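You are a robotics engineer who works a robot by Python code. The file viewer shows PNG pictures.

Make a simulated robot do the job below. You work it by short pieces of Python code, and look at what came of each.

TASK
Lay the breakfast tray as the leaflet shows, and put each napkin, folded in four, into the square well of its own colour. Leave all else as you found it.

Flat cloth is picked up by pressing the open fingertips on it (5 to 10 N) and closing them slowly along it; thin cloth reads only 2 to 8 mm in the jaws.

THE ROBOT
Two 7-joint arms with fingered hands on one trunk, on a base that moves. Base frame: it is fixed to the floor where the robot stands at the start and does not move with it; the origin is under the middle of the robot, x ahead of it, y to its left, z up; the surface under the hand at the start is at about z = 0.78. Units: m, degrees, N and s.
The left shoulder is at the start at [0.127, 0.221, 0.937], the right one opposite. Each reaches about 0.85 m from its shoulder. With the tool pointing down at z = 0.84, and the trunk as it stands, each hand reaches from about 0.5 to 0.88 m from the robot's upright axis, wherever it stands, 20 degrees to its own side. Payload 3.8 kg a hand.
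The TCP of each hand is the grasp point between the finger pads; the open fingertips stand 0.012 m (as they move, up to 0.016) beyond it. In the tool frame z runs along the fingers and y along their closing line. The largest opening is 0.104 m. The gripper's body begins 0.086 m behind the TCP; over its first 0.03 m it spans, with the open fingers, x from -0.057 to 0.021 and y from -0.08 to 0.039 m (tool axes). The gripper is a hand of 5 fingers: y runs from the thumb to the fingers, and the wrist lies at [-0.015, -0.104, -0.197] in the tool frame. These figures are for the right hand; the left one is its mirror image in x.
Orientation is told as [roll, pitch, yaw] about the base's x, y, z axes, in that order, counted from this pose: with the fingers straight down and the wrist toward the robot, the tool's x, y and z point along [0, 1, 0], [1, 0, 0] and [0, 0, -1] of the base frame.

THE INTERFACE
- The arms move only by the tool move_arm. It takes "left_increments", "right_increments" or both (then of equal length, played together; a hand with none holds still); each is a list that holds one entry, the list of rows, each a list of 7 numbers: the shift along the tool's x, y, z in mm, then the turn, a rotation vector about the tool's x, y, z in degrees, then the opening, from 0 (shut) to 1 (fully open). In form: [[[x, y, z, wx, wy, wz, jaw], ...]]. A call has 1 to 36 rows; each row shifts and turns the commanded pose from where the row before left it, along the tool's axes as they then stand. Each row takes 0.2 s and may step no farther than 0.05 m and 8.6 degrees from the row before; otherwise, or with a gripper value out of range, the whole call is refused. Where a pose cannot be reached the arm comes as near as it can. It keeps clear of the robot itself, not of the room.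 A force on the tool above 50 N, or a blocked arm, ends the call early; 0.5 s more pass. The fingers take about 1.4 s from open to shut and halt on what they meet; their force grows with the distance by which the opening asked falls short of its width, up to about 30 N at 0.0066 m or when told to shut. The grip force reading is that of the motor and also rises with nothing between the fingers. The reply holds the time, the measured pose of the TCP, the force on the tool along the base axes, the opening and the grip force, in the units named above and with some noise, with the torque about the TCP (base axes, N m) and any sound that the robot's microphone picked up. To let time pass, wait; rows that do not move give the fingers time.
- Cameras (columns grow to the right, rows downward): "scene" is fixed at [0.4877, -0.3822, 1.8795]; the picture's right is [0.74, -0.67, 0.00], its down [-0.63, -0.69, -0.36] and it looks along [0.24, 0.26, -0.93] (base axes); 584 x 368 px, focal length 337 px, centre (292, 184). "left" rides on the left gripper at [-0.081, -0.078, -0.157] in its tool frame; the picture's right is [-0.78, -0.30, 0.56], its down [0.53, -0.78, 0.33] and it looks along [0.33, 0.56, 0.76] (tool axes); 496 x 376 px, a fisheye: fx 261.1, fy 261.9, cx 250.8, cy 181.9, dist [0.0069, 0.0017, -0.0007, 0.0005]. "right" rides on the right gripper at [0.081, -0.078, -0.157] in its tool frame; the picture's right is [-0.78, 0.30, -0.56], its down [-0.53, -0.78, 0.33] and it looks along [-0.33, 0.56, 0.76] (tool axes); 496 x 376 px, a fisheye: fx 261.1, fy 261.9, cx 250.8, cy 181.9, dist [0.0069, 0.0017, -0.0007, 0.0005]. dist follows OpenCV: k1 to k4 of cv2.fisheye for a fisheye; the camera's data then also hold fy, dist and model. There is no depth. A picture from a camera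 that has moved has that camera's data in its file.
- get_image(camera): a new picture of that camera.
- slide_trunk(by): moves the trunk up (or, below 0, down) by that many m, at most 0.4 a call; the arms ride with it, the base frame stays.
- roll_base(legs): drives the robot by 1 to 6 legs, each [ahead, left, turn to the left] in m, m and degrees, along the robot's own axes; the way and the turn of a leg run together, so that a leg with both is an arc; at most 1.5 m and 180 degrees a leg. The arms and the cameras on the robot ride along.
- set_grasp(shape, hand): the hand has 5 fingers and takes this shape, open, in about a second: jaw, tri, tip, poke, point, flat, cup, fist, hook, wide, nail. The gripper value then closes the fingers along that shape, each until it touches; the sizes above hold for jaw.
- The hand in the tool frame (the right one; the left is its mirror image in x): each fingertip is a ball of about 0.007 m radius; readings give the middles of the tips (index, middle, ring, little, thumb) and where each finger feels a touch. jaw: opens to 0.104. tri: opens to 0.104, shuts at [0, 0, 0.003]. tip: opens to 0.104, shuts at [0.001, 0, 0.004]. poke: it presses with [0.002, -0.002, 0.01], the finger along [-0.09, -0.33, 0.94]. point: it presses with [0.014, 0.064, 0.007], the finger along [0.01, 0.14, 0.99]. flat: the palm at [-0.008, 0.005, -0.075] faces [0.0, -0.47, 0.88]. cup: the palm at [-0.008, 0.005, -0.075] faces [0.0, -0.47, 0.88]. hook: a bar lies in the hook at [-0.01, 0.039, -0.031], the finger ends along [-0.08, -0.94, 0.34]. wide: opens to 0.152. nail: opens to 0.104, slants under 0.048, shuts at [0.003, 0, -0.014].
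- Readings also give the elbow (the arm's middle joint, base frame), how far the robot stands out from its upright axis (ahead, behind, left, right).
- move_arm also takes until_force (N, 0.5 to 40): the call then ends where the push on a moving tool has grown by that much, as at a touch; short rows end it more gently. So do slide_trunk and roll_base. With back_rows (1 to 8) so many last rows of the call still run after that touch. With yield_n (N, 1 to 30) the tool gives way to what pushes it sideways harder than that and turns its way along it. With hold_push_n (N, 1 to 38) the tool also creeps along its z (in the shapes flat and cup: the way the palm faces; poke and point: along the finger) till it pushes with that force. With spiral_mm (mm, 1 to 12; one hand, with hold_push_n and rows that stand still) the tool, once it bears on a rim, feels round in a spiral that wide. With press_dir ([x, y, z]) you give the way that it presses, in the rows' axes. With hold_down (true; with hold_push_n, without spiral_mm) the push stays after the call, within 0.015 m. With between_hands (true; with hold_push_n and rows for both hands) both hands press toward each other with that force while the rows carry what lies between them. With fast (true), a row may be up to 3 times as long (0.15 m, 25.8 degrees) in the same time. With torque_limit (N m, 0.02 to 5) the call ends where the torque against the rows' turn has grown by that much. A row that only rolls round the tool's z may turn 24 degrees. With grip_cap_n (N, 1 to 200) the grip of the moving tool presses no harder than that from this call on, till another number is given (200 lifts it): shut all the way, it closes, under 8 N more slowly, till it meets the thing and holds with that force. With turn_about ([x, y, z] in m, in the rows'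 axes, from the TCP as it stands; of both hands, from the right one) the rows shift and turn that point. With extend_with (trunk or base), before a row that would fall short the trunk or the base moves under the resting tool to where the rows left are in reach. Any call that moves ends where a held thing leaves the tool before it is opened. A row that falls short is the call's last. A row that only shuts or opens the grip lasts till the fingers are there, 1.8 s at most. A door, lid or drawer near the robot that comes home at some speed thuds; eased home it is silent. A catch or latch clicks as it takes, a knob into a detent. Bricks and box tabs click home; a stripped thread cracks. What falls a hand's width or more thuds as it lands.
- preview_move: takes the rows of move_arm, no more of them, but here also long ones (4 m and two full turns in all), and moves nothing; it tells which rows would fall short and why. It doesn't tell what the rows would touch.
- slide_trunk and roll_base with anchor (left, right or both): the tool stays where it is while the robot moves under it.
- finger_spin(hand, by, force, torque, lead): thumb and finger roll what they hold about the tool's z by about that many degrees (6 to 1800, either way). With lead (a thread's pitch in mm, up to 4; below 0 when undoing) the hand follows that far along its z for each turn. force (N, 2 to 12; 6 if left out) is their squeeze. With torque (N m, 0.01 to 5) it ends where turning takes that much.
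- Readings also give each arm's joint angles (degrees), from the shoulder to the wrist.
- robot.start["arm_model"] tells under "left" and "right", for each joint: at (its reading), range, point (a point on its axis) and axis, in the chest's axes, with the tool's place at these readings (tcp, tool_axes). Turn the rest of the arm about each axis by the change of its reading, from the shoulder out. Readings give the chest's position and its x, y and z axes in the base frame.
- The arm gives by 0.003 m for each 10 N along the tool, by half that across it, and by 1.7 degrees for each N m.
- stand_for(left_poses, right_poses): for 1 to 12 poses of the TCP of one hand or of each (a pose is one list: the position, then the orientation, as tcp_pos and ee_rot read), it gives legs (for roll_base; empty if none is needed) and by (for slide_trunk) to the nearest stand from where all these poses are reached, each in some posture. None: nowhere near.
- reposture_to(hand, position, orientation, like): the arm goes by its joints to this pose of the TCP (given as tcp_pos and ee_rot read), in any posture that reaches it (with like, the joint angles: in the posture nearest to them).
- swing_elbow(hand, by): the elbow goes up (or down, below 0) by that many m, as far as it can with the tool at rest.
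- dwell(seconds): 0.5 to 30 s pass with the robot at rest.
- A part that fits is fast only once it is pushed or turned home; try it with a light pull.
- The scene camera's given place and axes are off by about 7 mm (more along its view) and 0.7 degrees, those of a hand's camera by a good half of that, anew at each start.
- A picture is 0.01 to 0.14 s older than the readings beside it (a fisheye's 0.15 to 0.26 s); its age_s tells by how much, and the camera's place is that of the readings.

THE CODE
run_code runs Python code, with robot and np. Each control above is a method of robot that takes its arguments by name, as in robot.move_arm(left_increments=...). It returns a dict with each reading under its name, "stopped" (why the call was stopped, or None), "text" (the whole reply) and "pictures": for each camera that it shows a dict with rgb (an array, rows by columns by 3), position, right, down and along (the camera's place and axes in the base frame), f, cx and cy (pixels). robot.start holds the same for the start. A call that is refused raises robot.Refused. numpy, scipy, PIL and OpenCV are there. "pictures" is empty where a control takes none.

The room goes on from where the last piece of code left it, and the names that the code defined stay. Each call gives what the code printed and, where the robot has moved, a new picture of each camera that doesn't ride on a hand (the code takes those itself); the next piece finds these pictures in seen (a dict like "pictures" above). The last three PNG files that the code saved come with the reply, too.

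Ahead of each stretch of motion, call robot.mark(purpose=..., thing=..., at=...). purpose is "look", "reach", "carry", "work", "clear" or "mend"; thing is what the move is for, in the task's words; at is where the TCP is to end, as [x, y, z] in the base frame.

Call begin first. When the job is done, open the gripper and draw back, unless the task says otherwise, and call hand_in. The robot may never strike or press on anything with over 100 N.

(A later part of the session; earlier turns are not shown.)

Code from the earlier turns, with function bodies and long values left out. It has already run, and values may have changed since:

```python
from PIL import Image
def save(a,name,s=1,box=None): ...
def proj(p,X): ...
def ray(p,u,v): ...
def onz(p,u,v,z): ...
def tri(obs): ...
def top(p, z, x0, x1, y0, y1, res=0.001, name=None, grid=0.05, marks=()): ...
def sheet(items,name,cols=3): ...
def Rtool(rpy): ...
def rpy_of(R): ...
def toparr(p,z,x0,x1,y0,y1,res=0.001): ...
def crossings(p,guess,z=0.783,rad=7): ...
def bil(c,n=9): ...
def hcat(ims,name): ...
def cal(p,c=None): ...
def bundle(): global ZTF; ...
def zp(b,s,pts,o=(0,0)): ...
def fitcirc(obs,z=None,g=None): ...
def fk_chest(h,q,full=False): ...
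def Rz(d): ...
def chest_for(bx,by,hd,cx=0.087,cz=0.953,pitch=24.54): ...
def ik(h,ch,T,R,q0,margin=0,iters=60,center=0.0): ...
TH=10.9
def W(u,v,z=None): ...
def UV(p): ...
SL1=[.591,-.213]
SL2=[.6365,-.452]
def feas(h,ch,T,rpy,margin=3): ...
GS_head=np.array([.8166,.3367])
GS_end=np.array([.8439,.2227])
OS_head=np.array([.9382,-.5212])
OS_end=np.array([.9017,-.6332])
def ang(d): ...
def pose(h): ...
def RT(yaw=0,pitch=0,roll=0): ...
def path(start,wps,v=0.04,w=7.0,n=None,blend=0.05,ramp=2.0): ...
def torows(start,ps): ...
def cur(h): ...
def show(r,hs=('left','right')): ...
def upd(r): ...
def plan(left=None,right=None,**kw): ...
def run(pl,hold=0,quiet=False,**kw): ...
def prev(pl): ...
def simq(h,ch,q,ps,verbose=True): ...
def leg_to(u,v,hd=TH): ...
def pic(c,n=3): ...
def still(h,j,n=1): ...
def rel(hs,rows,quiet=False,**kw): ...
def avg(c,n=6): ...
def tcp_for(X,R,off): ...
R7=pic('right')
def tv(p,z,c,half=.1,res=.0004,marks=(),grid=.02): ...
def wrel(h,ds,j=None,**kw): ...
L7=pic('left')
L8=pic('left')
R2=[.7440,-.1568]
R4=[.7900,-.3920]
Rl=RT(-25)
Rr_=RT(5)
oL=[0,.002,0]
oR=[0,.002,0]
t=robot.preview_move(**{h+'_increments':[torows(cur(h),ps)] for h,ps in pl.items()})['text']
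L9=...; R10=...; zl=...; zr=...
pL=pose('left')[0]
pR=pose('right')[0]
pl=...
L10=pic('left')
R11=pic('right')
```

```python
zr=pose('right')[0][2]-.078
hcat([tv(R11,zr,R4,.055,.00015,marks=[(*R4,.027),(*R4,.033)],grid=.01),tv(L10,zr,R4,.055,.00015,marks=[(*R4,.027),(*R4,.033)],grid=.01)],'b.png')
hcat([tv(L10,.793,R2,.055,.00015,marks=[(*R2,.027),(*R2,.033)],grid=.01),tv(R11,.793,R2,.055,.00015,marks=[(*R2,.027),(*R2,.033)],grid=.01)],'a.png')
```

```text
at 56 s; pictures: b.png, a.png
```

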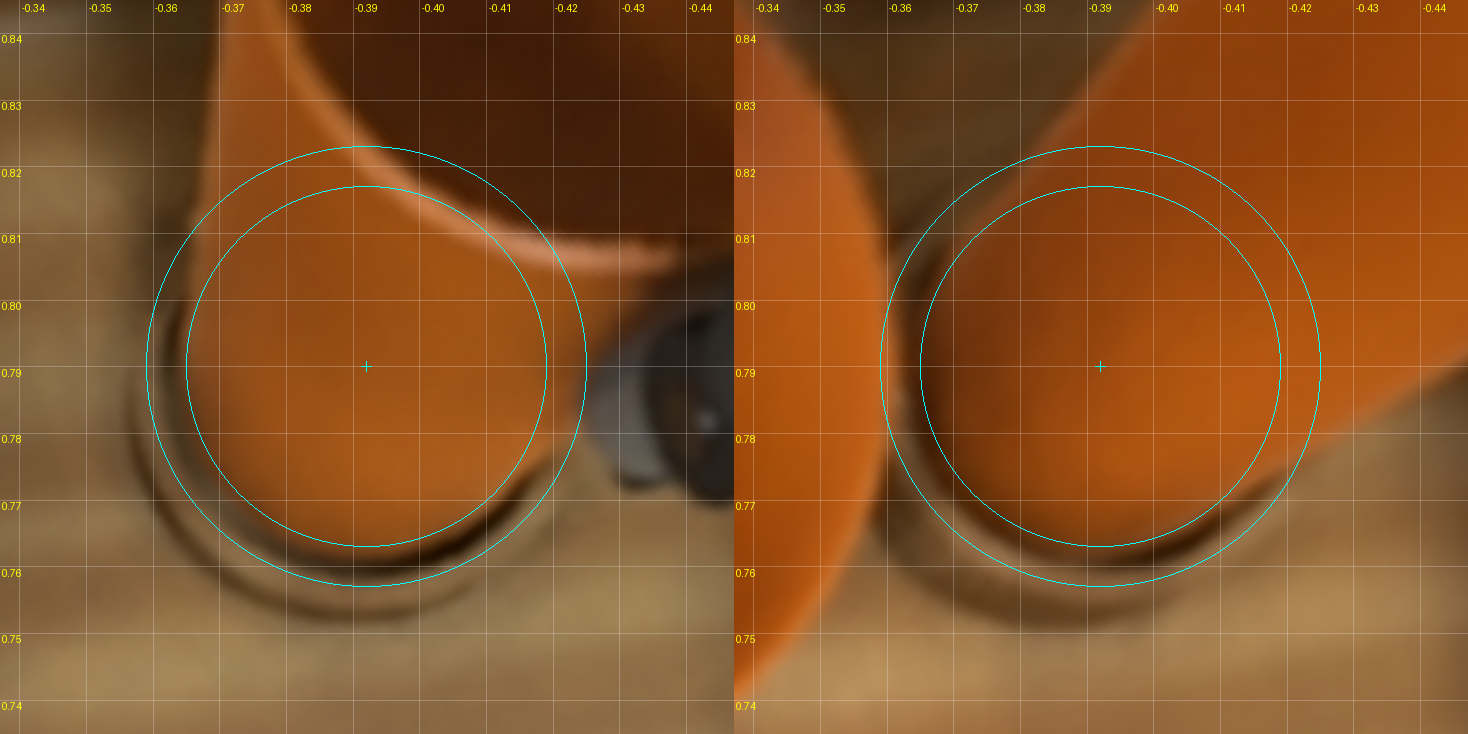

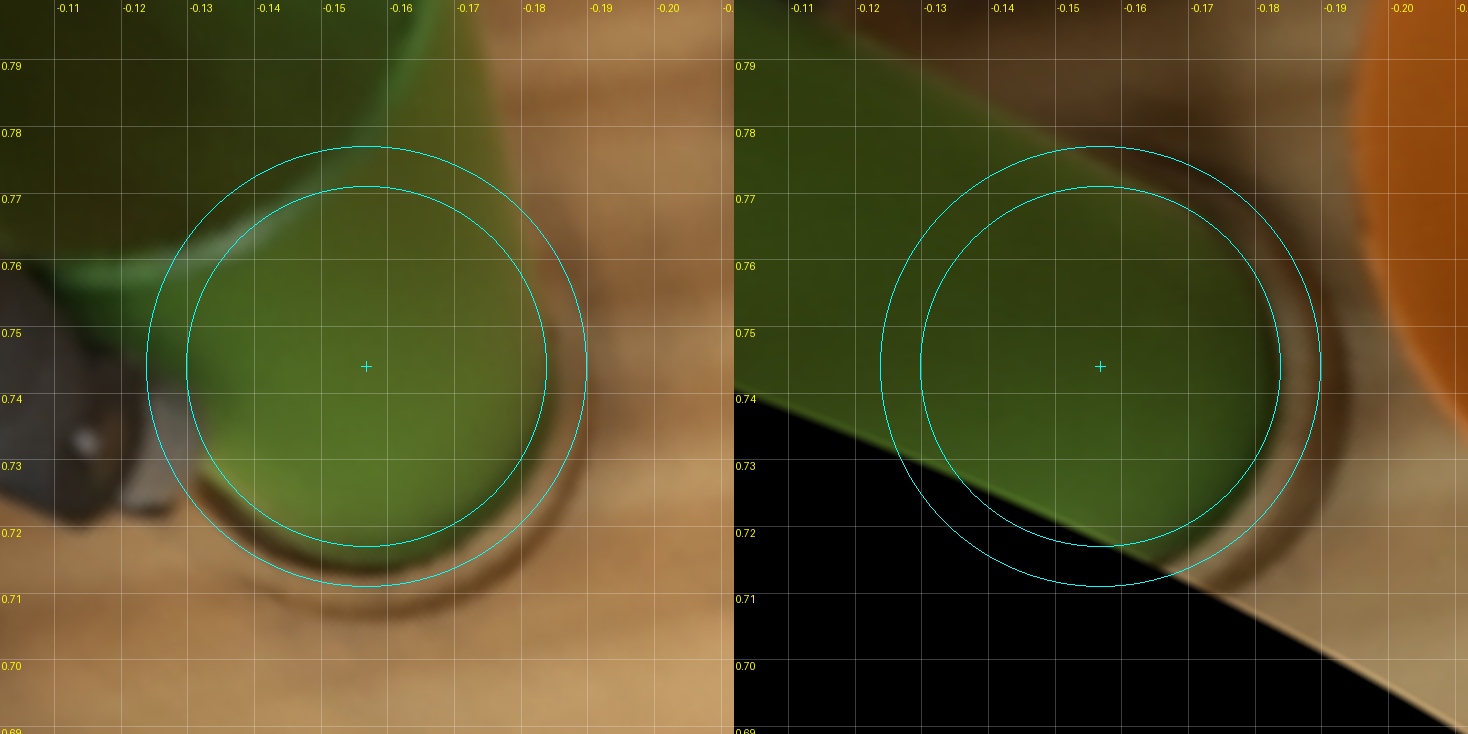

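```python
r=wrel('right',[[-.7,1.2,0]]+[[0,0,-2]]*6,until_force=3.5)
R11=pic('right')
tv(R11,.794,R4,.055,.00015,marks=[(*R4,.027),(*R4,.033)],grid=.01).save('b.png')
```

```text
t 57.4 stopped stopped in row 7 (right hand): the force on the tool changed by as much as was asked; the commanded pose now lies on the row's line, as far along as the tool got
  right [0.7886, -0.3937, 0.8662] uv [ 0.6999 -0.5357] [-0.1, -0.2, 15.9] F [-0.5, -0.2, 0.3] gap 0.0552 grip 11.8 q [131.7, 90.2, -83.4, 124.4, -95.3, 77.3, -149.3] elb [0.4663, -0.6459, 0.9453]
  | left_touch: [[-0.0046, 0.0315, 0.0036], [0.0095, 0.0309, 0.0042], -, -, [0.0015, -0.03, 0.0026]]
  | right_touch: [[0.004, 0.0331, 0.0034], [-0.01, 0.0317, 0.0036], -, -, [0.0012, -0.0291, 0.0029]]
  | right joints allow a turn about the tool's z of: [160.0, -10.0]
  | stopped in row 7 (right hand): the force on the tool changed by as much as was asked; the commanded pose now lies on the row's line, as far along as the tool got
at 57 s; pictures: scene, b.png
```

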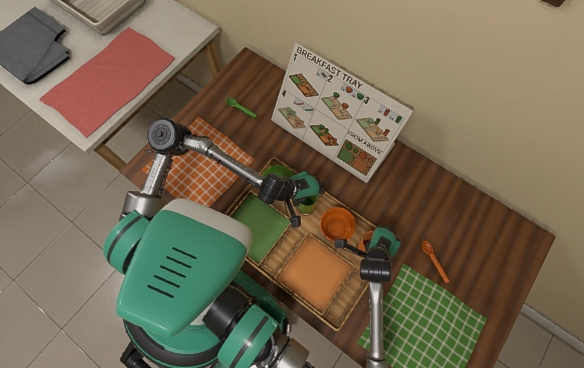

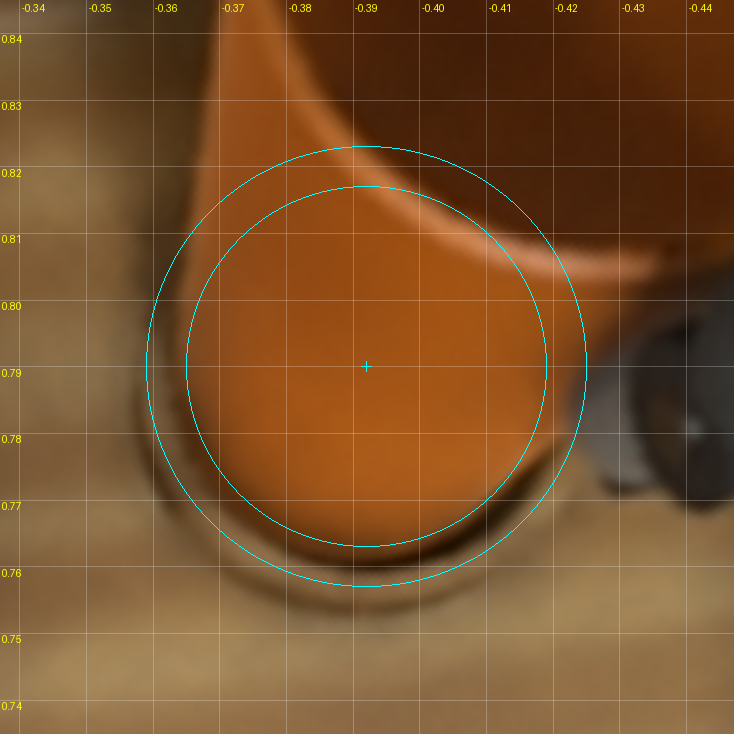

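```python
c=(GS_head+GS_end)/2
hcat([tv(L8,.790,c,.09,.00025,marks=[GS_head,GS_end],grid=.01),tv(L7,.790,c,.09,.00025,marks=[GS_head,GS_end],grid=.01)],'a.png')
hcat([tv(L10,.790,SL1,.1,.00028,marks=[SL1],grid=.01),tv(L9,.790,SL1,.1,.00028,marks=[SL1],grid=.01)],'b.png')
c=(OS_head+OS_end)/2
hcat([tv(R7,.790,c,.09,.00025,marks=[OS_head,OS_end],grid=.01),tv(R11,.790,SL2,.1,.00028,marks=[SL2],grid=.01)],'c.png')
```

```text
at 57 s; pictures: a.png, b.png, c.png
```

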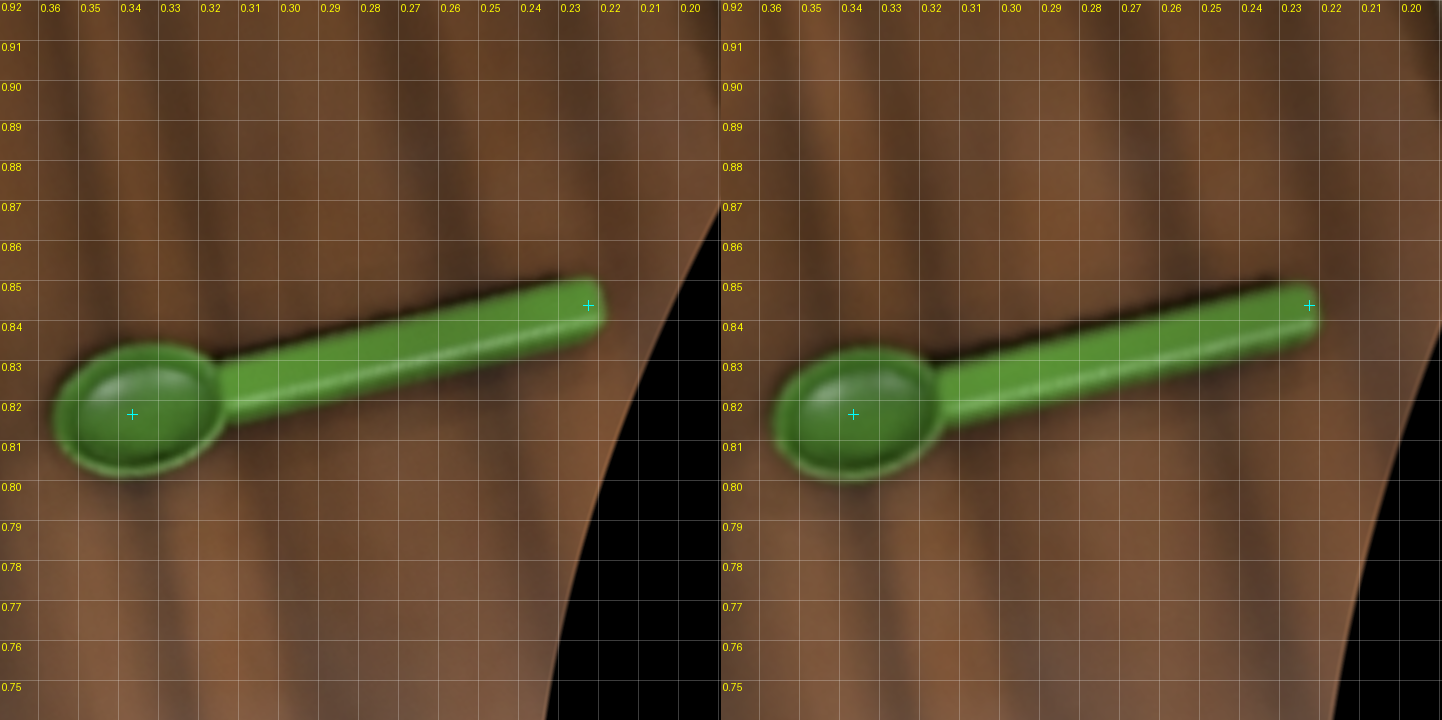

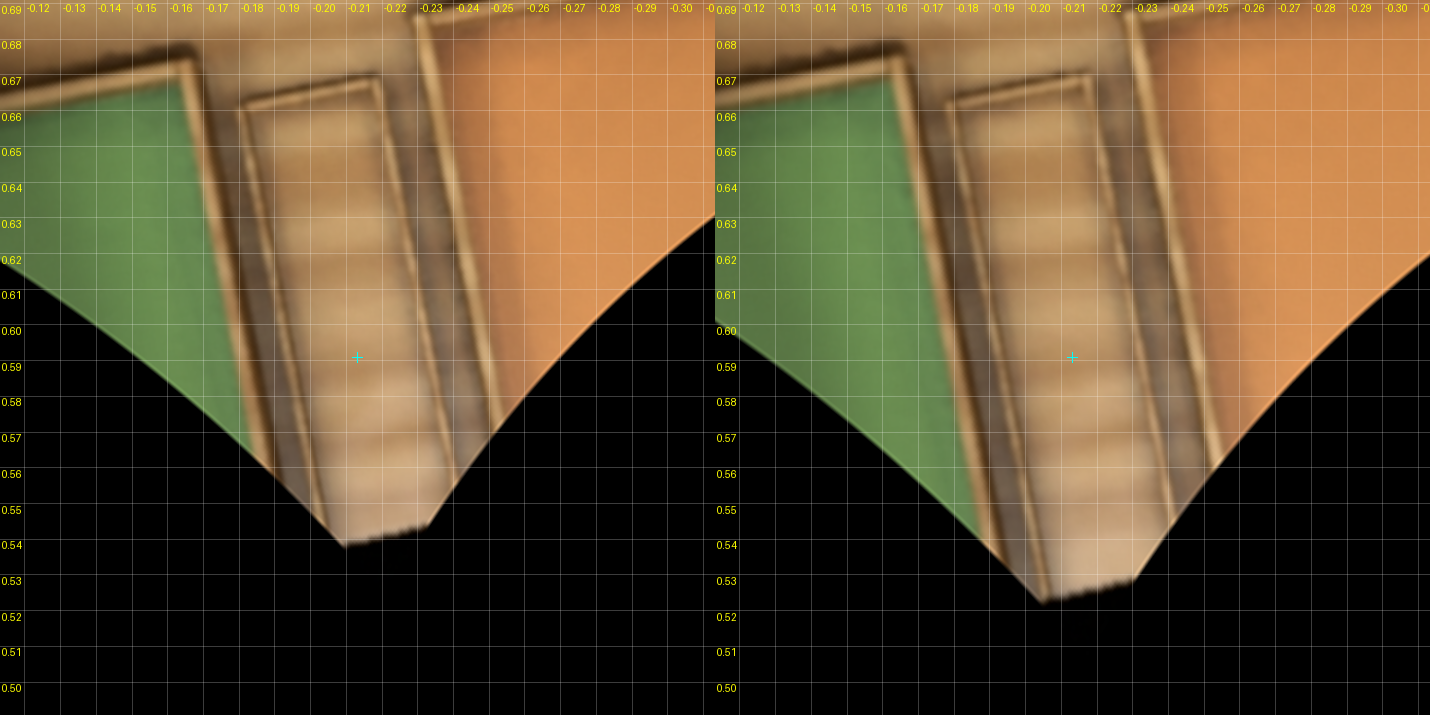

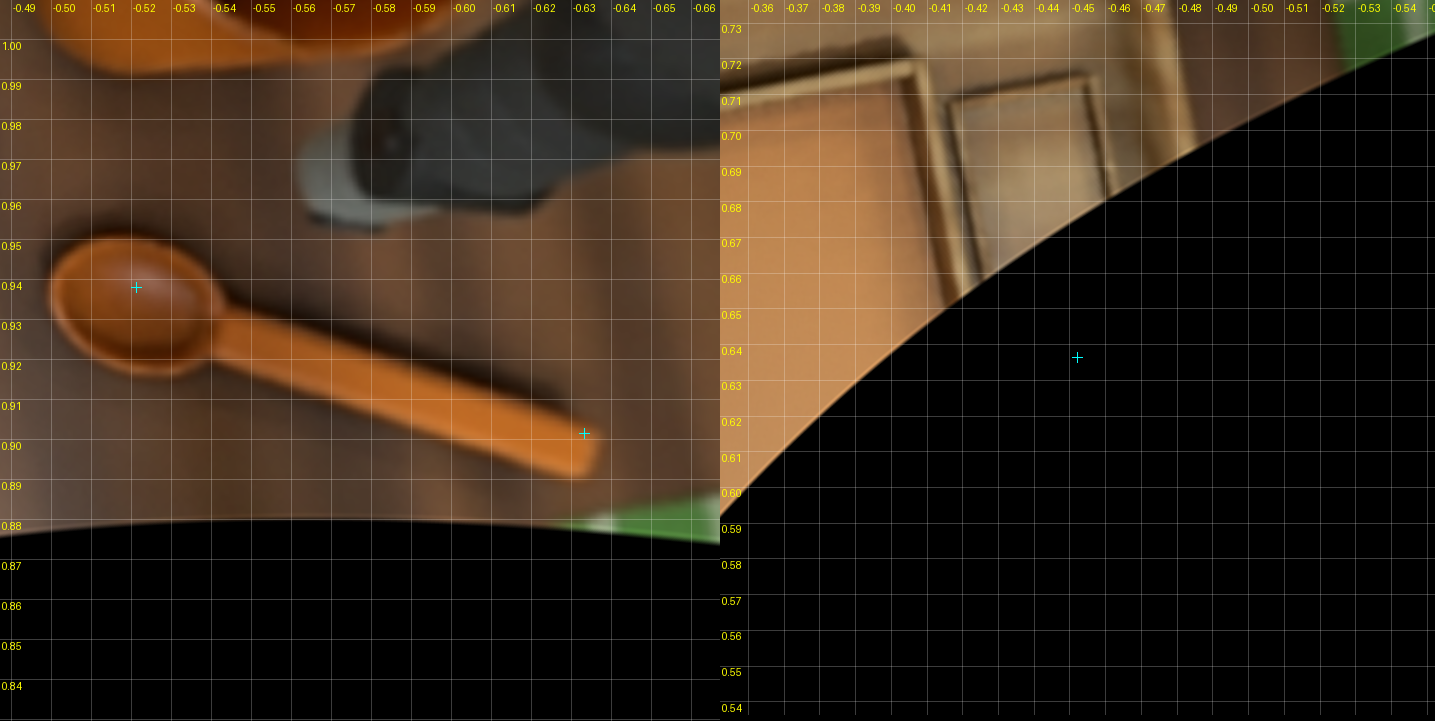

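```python
robot.mark(purpose='clear',thing='cups',at=[*R4,.93])
r=rel(['left','right'],[[0,0,0,0,0,0,.48],[0,0,0,0,0,0,.56],[0,0,-3,0,0,0,.6]],quiet=True)
GS_end=np.array([.8440,.2195]);GS_head=np.array([.8172,.3348]); dg=(GS_head-GS_end)/np.linalg.norm(GS_head-GS_end)
GS=GS_end+.055*dg; yg=ang(dg)-90-TH
robot.mark(purpose='reach',thing='green spoon',at=[*GS,.791])
pL=pose('left')[0];pR=pose('right')[0]
pl=plan(left=[([pL[0],pL[1],.95],None,.6),(W(.74,.0,.93),RT(-5),.35),([*GS,.87],RT(yg),.24),([*GS,.808],RT(yg),.24)],right=[([pR[0],pR[1],.945],None,.6),(W(.68,-.60,.985),RT(0),.55)],v=.036,blend=.04)
t=robot.preview_move(**{h+'_increments':[torows(cur(h),ps)] for h,ps in pl.items()})['text'];print(t)
if t.startswith('every row'):
    r=run(pl,hold=1)
    L11=pic('left'); save(L11['rgb'],'l.png',2)
    tv(L11,.790,GS,.09,.00025,marks=[GS_head,GS_end,GS],grid=.01).save('a.png'); print(r['left_fingertips'])
```

```text
every row is in reach
left fingertips at the last pose, as now bent (base frame): [[0.884, 0.28, 0.805], [0.881, 0.296, 0.805], [0.877, 0.313, 0.809], [0.87, 0.326, 0.824], [0.78, 0.262, 0.806]]
right fingertips at the last pose, as now bent (base frame): [[0.83, -0.445, 0.98], [0.834, -0.462, 0.98], [0.838, -0.477, 0.984], [0.84, -0.493, 1.0], [0.728, -0.471, 0.981]]
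t 63.9 stopped None
  left [0.8324, 0.2754, 0.8092] uv [0.8695 0.113 ] [0.0, 0.1, 12.9] F [0.4, 0.8, 0.3] gap 0.037 grip 0.1 q [124.0, 61.1, -91.5, 90.4, 74.8, -65.6, 34.3] elb [0.4093, 0.3401, 0.9652]
  right [0.7795, -0.4607, 0.9846] uv [ 0.6783 -0.5998] [-0.1, 0.2, 11.2] F [-0.1, -0.3, 0.5] gap 0.0844 grip 0.2 q [139.0, 85.7, -71.6, 109.0, -88.8, 96.2, -156.8] elb [0.4748, -0.6379, 0.9671]
  | left joints allow a turn about the tool's z of: [90.0, -120.0]
  | right joints allow a turn about the tool's z of: [40.0, -10.0]
[[-0.006, 0.025, 0.0042], [0.0107, 0.0257, 0.004], [0.0277, 0.0264, 0.0], [0.0431, 0.0279, -0.0125], [0.0003, -0.026, 0.0033]]
at 64 s; pictures: scene, l.png, a.png
```

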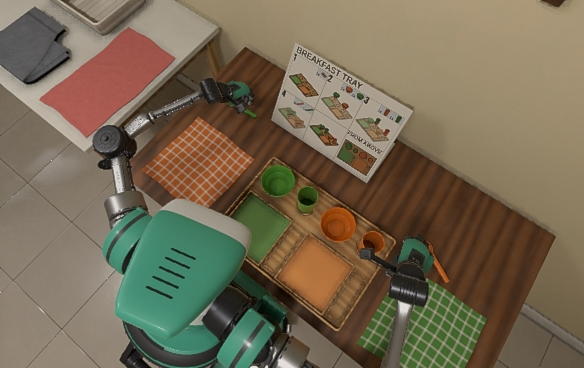

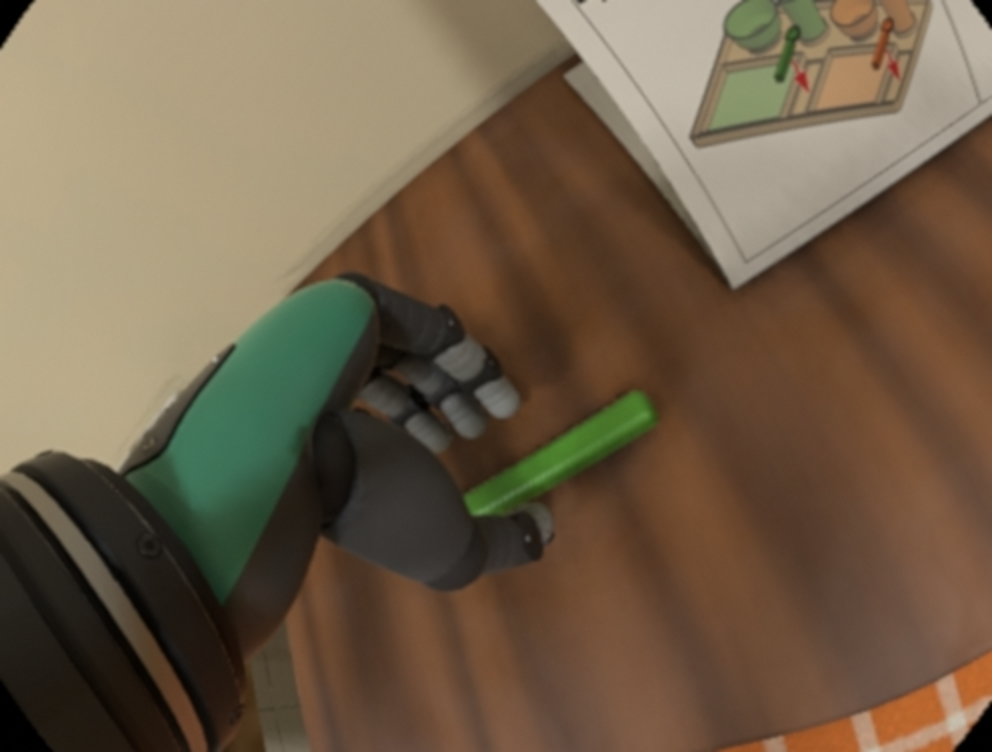

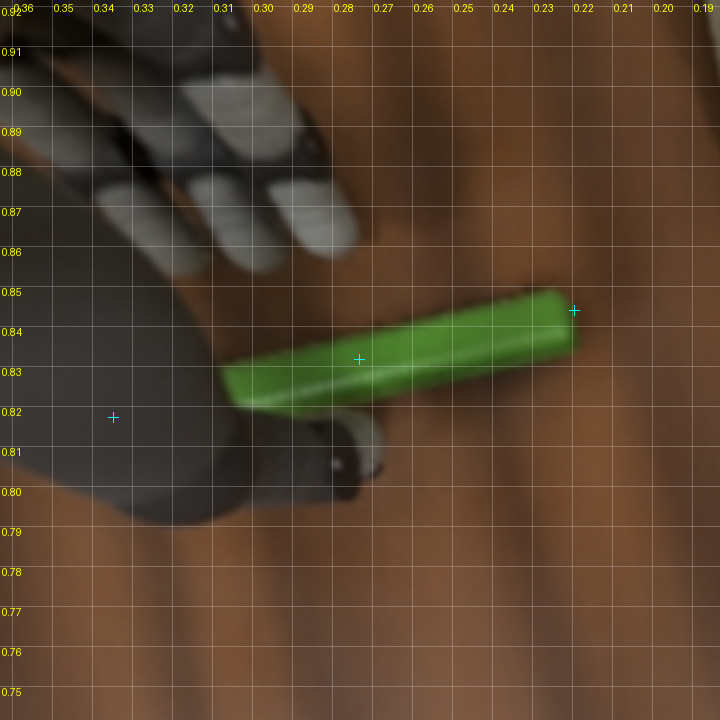

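```python
r=rel('left',[[0,0,4,0,0,0,.24]]*3+[[0,0,2.5,0,0,0,.24]]*5,until_force=3)
zc=r['left_tcp_pos'][2]
r=rel('left',[[0,0,-1,0,0,0,.18],[0,0,0,0,0,0,.12],[0,0,0,0,0,0,.06],[0,0,0,0,0,0,0],[0,0,0,0,0,0,0]],grip_cap_n=12)
L12=pic('left'); save(L12['rgb'],'l.png',2); print(r['left_fingertips'])
```

```text
t 65.9 stopped stopped in row 8 (left hand): the force on the tool changed by as much as was asked; the commanded pose now lies on the row's line, as far along as the tool got
  left [0.8317, 0.2735, 0.7908] uv [0.8684 0.1113] [0.0, 0.1, 12.9] F [0.4, 0.0, 2.0] gap 0.0373 grip 0.1 q [122.1, 61.5, -91.6, 91.1, 73.5, -64.0, 35.2] elb [0.4092, 0.3417, 0.9603]
  | left_touch: [-, -, -, -, [-0.0032, -0.0301, 0.0115]]
  | left joints allow a turn about the tool's z of: [90.0, -120.0]
  | stopped in row 8 (left hand): the force on the tool changed by as much as was asked; the commanded pose now lies on the row's line, as far along as the tool got
t 68.6 stopped None
  left [0.8303, 0.2737, 0.7931] uv [0.8671 0.1118] [0.0, 0.1, 12.9] F [0.4, 0.7, 0.2] gap 0.0146 grip 12.0 q [122.2, 61.7, -91.6, 91.2, 73.5, -64.0, 35.2] elb [0.4067, 0.3408, 0.959]
  | left_touch: [[-0.007, 0.0087, 0.0027], [0.0109, 0.0075, 0.0032], [0.0275, 0.0062, -0.0001], -, [0.0003, -0.006, 0.0019]]
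  | left joints allow a turn about the tool's z of: [90.0, -120.0]
[[-0.0068, 0.0142, 0.0035], [0.0111, 0.0128, 0.0036], [0.026, 0.0121, 0.0], [0.0431, 0.011, -0.0117], [-0.0011, -0.0111, 0.0018]]
at 69 s; pictures: scene, l.png
```

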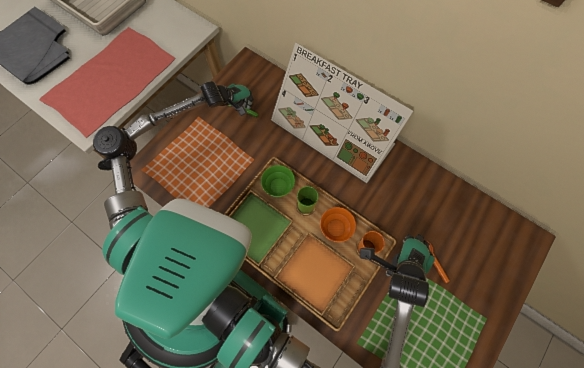

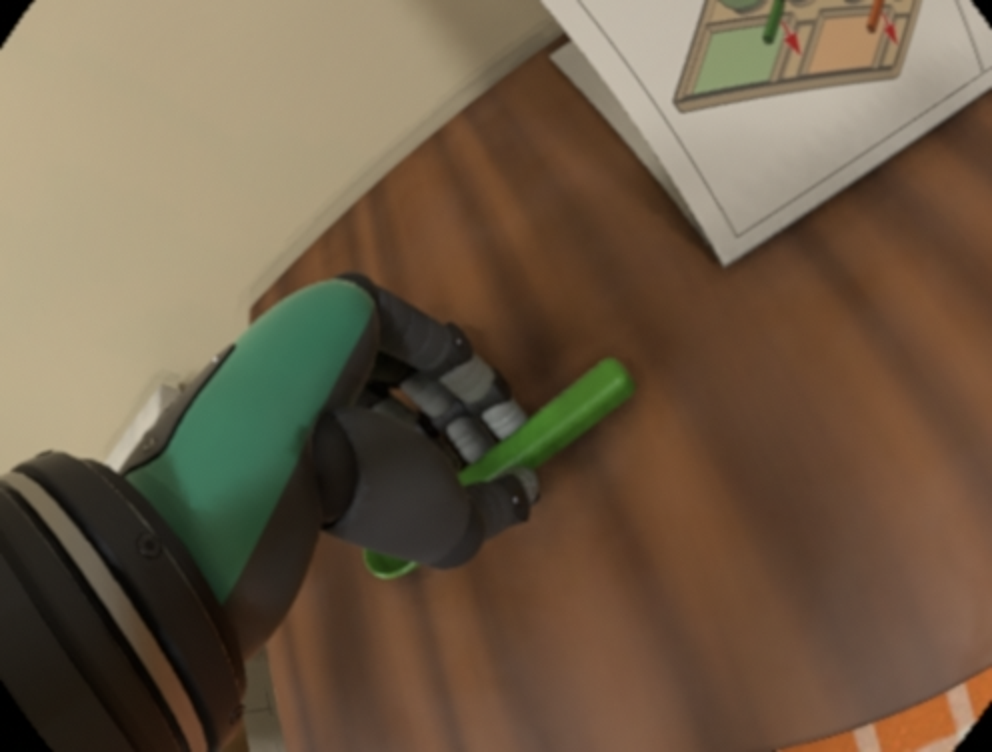

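```python
tv(L12,.7905,GS,.09,.0002,marks=[GS_head,GS_end,pose('left')[0][:2]],grid=.01).save('a.png')
```

```text
at 69 s; pictures: a.png
```

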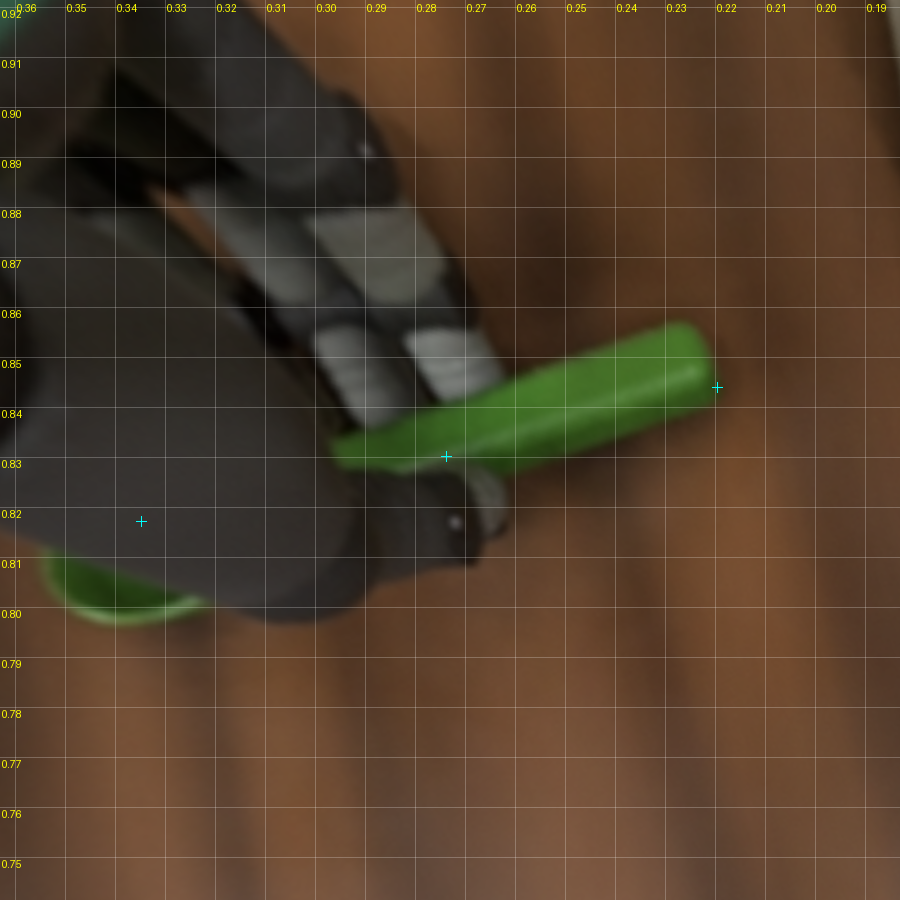

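```python
SL1=[.5909,-.2129]
T,R=pose('left'); off=R.T@(np.array([.8298,.2887,T[2]])-T); Rs=RT(-96.1)
tg=tcp_for([*SL1,.822],Rs,off); print(off,tg,UV(tg))
robot.mark(purpose='carry',thing='green spoon',at=[tg[0],tg[1],.802])
pl=plan(left=[([T[0],T[1],.86],None,None),(W(.60,-.03,.89),RT(-55),None),([tg[0],tg[1],.875],Rs,None),(tg,Rs,None)],v=.036,blend=.04)
t=robot.preview_move(**{h+'_increments':[torows(cur(h),ps)] for h,ps in pl.items()})['text'];print(t)
if t.startswith('every row'):
    r=run(pl,hold=1)
    L13=pic('left'); save(L13['rgb'],'l.png',2)
    e=np.array(SL1)-.069*Rz(TH)[:2,0]; f=np.array(SL1)+.048*Rz(TH)[:2,0]
    hcat([tv(L13,pose('left')[0][2]-.002,SL1,.1,.00028,marks=[e,f,SL1],grid=.01),tv(L13,.79,SL1,.1,.00028,marks=[e,f,SL1],grid=.01)],'a.png')
```

```text
[ 1.47330430e-02  2.86136678e-03 -4.99403222e-06] [ 0.57597919 -0.2112815   0.82199501] [ 0.52563542 -0.31638475]
every row is in reach
left fingertips at the last pose, as now bent (base frame): [[0.574, -0.226, 0.815], [0.591, -0.224, 0.816], [0.606, -0.221, 0.819], [0.622, -0.219, 0.831], [0.577, -0.201, 0.817]]
t 73.8 stopped None
  left [0.5781, -0.2121, 0.8198] uv [ 0.5276 -0.3176] [0.3, 0.1, -85.1] F [0.5, 0.2, -0.5] gap 0.0115 grip 12.4 q [127.3, 25.3, -85.7, 123.3, 102.9, -54.8, 3.0] elb [0.5411, 0.2196, 1.0004]
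  | left_touch: [[-0.0055, 0.0093, 0.0044], [0.0108, 0.0072, 0.0035], [0.0271, 0.007, 0.0], -, [-0.0007, -0.0058, 0.0034]]
  | left joints allow a turn about the tool's z of: [170.0, -50.0]
at 74 s; pictures: scene, l.png, a.png
```

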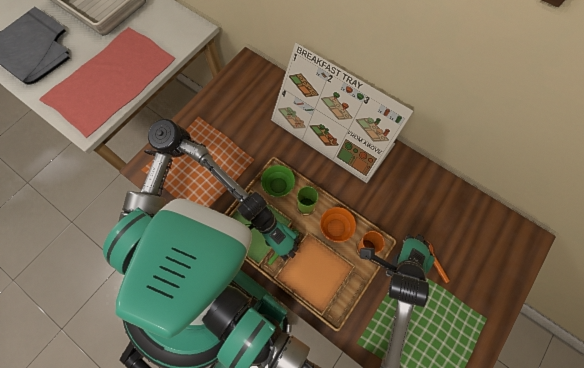

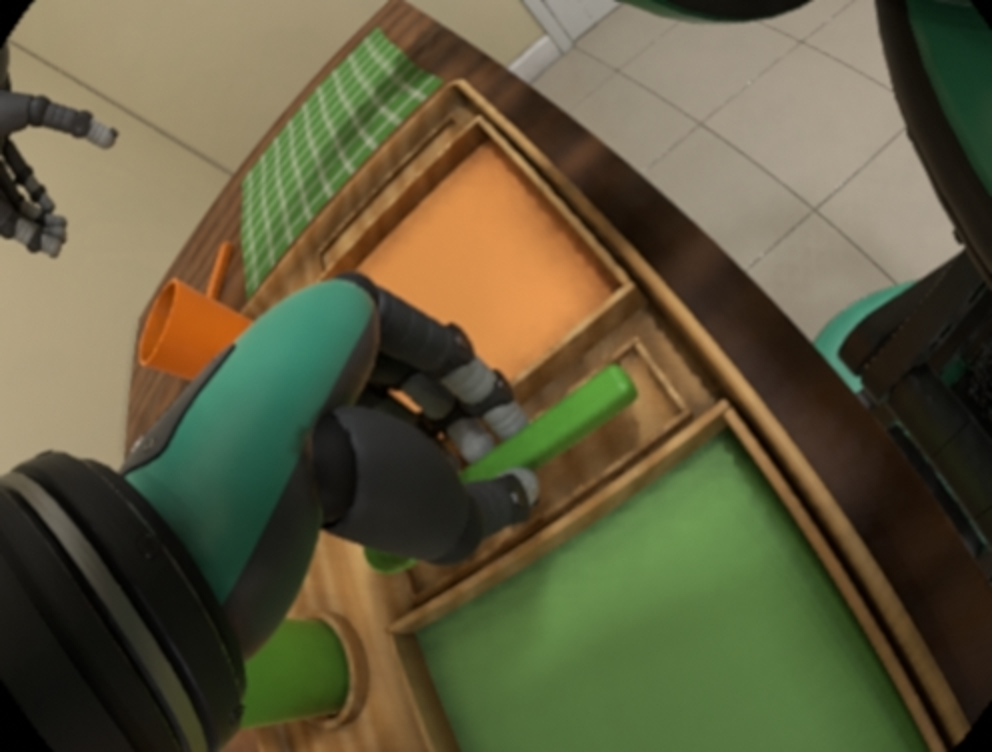

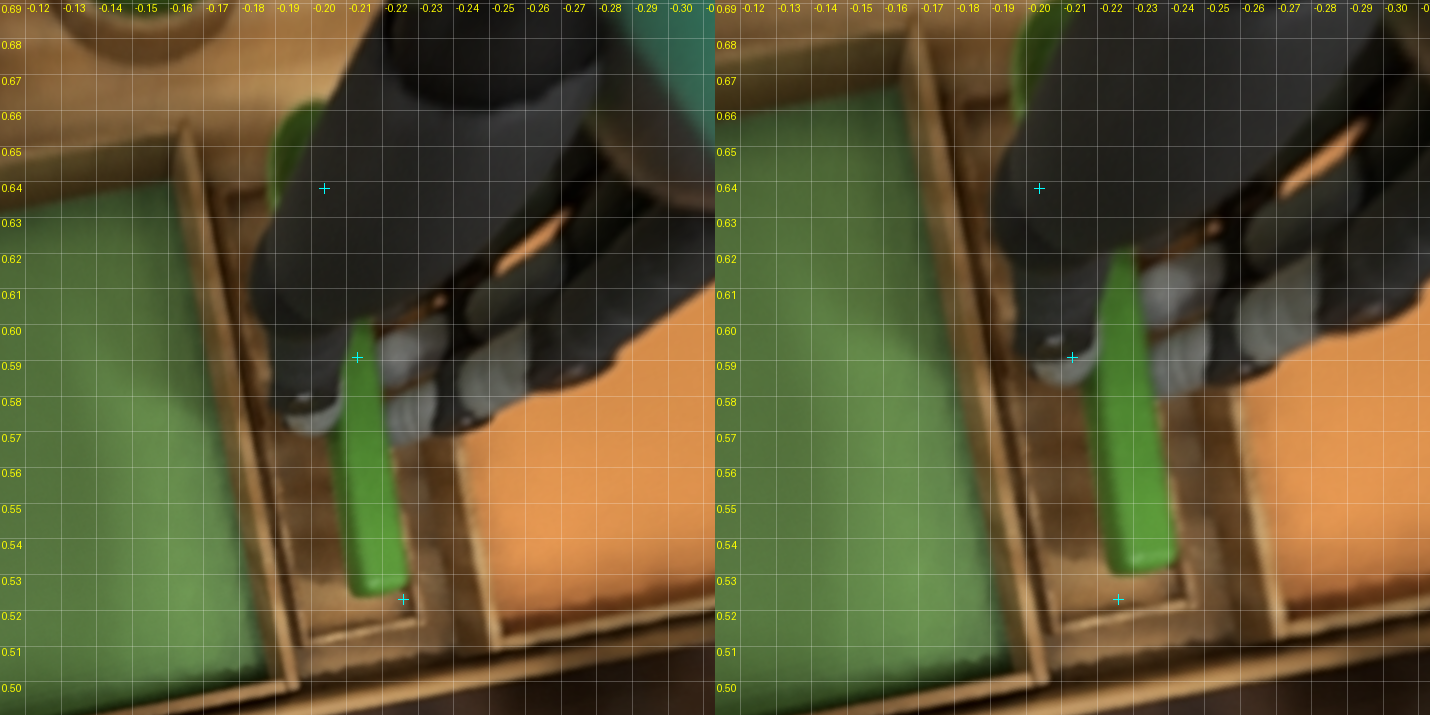

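```python
T,R=pose('left'); c=np.array([.5945,-.2117,T[2]]); T2=np.array([.592,-.2135,T[2]])+Rz(2.9)@(T-c)
r=run(plan(left=[([T2[0],T2[1],.809],Rz(2.9)@R,None)],v=.008,w=2),quiet=True)
r=rel('left',[[0,0,2,0,0,0,0]]*8,until_force=2.5)
L14=pic('left'); save(L14['rgb'],'l.png',2)
tv(L14,.798,SL1,.1,.00028,marks=[e,f,SL1],grid=.01).save('a.png')
```

```text
t 76.4 stopped stopped in row 4 (left hand): the force on the tool changed by as much as was asked; the commanded pose now lies on the row's line, as far along as the tool got
  left [0.5757, -0.2145, 0.803] uv [ 0.5248 -0.3195] [0.1, 0.1, -82.3] F [0.3, 1.1, 0.4] gap 0.0116 grip 12.1 q [127.7, 25.1, -88.6, 125.0, 98.7, -52.2, 8.2] elb [0.5397, 0.2179, 1.0043]
  | left_touch: [[-0.0054, 0.0091, 0.0038], [0.0092, 0.0067, 0.0043], [0.0275, 0.0063, -0.0005], -, [0.0, -0.0061, 0.0016]]
  | left joints allow a turn about the tool's z of: [180.0, -90.0]
  | stopped in row 4 (left hand): the force on the tool changed by as much as was asked; the commanded pose now lies on the row's line, as far along as the tool got
at 76 s; pictures: scene, l.png, a.png
```

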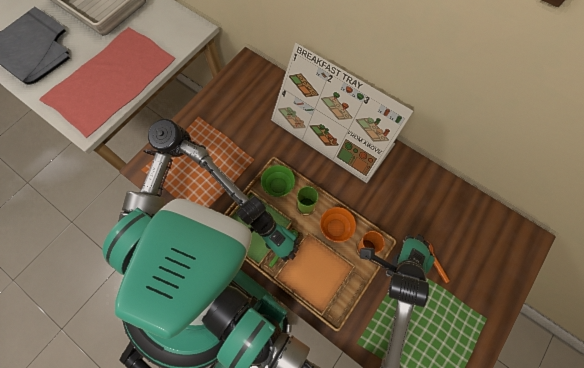

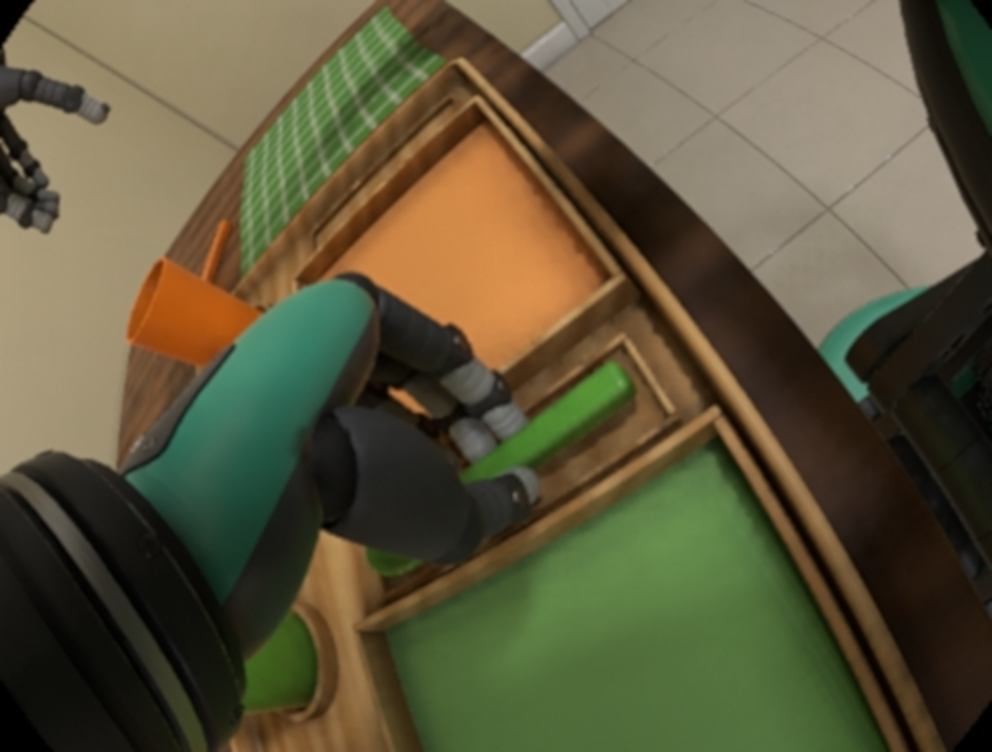

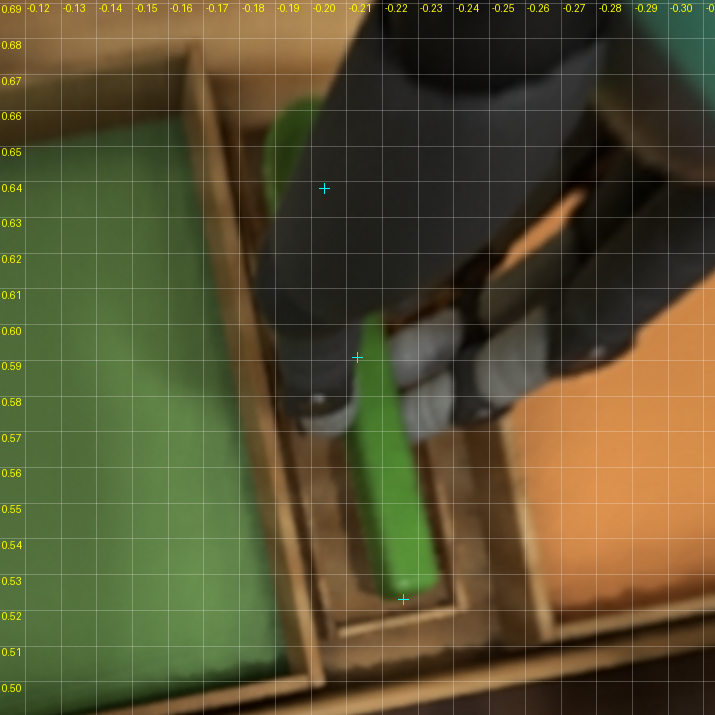

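```python
robot.mark(purpose='clear',thing='green spoon',at=list(W(.55,-.28,.95)))
r=rel('left',[[0,0,0,0,0,0,.10],[0,0,0,0,0,0,.135],[0,0,-2,0,0,0,.135],[0,0,-8,0,0,0,.135]],quiet=True)
T,R=pose('left')
r=run(plan(left=[([T[0],T[1],.86],None,.16),(W(.58,-.27,.95),RT(-70),.24)],v=.036,blend=.03))
L15=pic('left'); save(L15['rgb'],'l.png',2)
top(cal(L13),0.0,-.6,1.6,-3.0,.2,.003,'a.png',grid=.2)
tv(L15,.798,SL1,.1,.00028,marks=[e,f,SL1],grid=.01).save('b.png')
```

```text
t 80.2 stopped None
  left [0.6209, -0.1547, 0.9516] uv [ 0.5804 -0.2693] [-0.2, 0.1, -59.0] F [0.5, 0.4, 0.5] gap 0.0361 grip 0.0 q [141.3, 33.1, -77.8, 116.4, 110.7, -67.6, 20.5] elb [0.4936, 0.2484, 1.0644]
  | left joints allow a turn about the tool's z of: [130.0, -30.0]
at 80 s; pictures: scene, l.png, a.png, b.png
```

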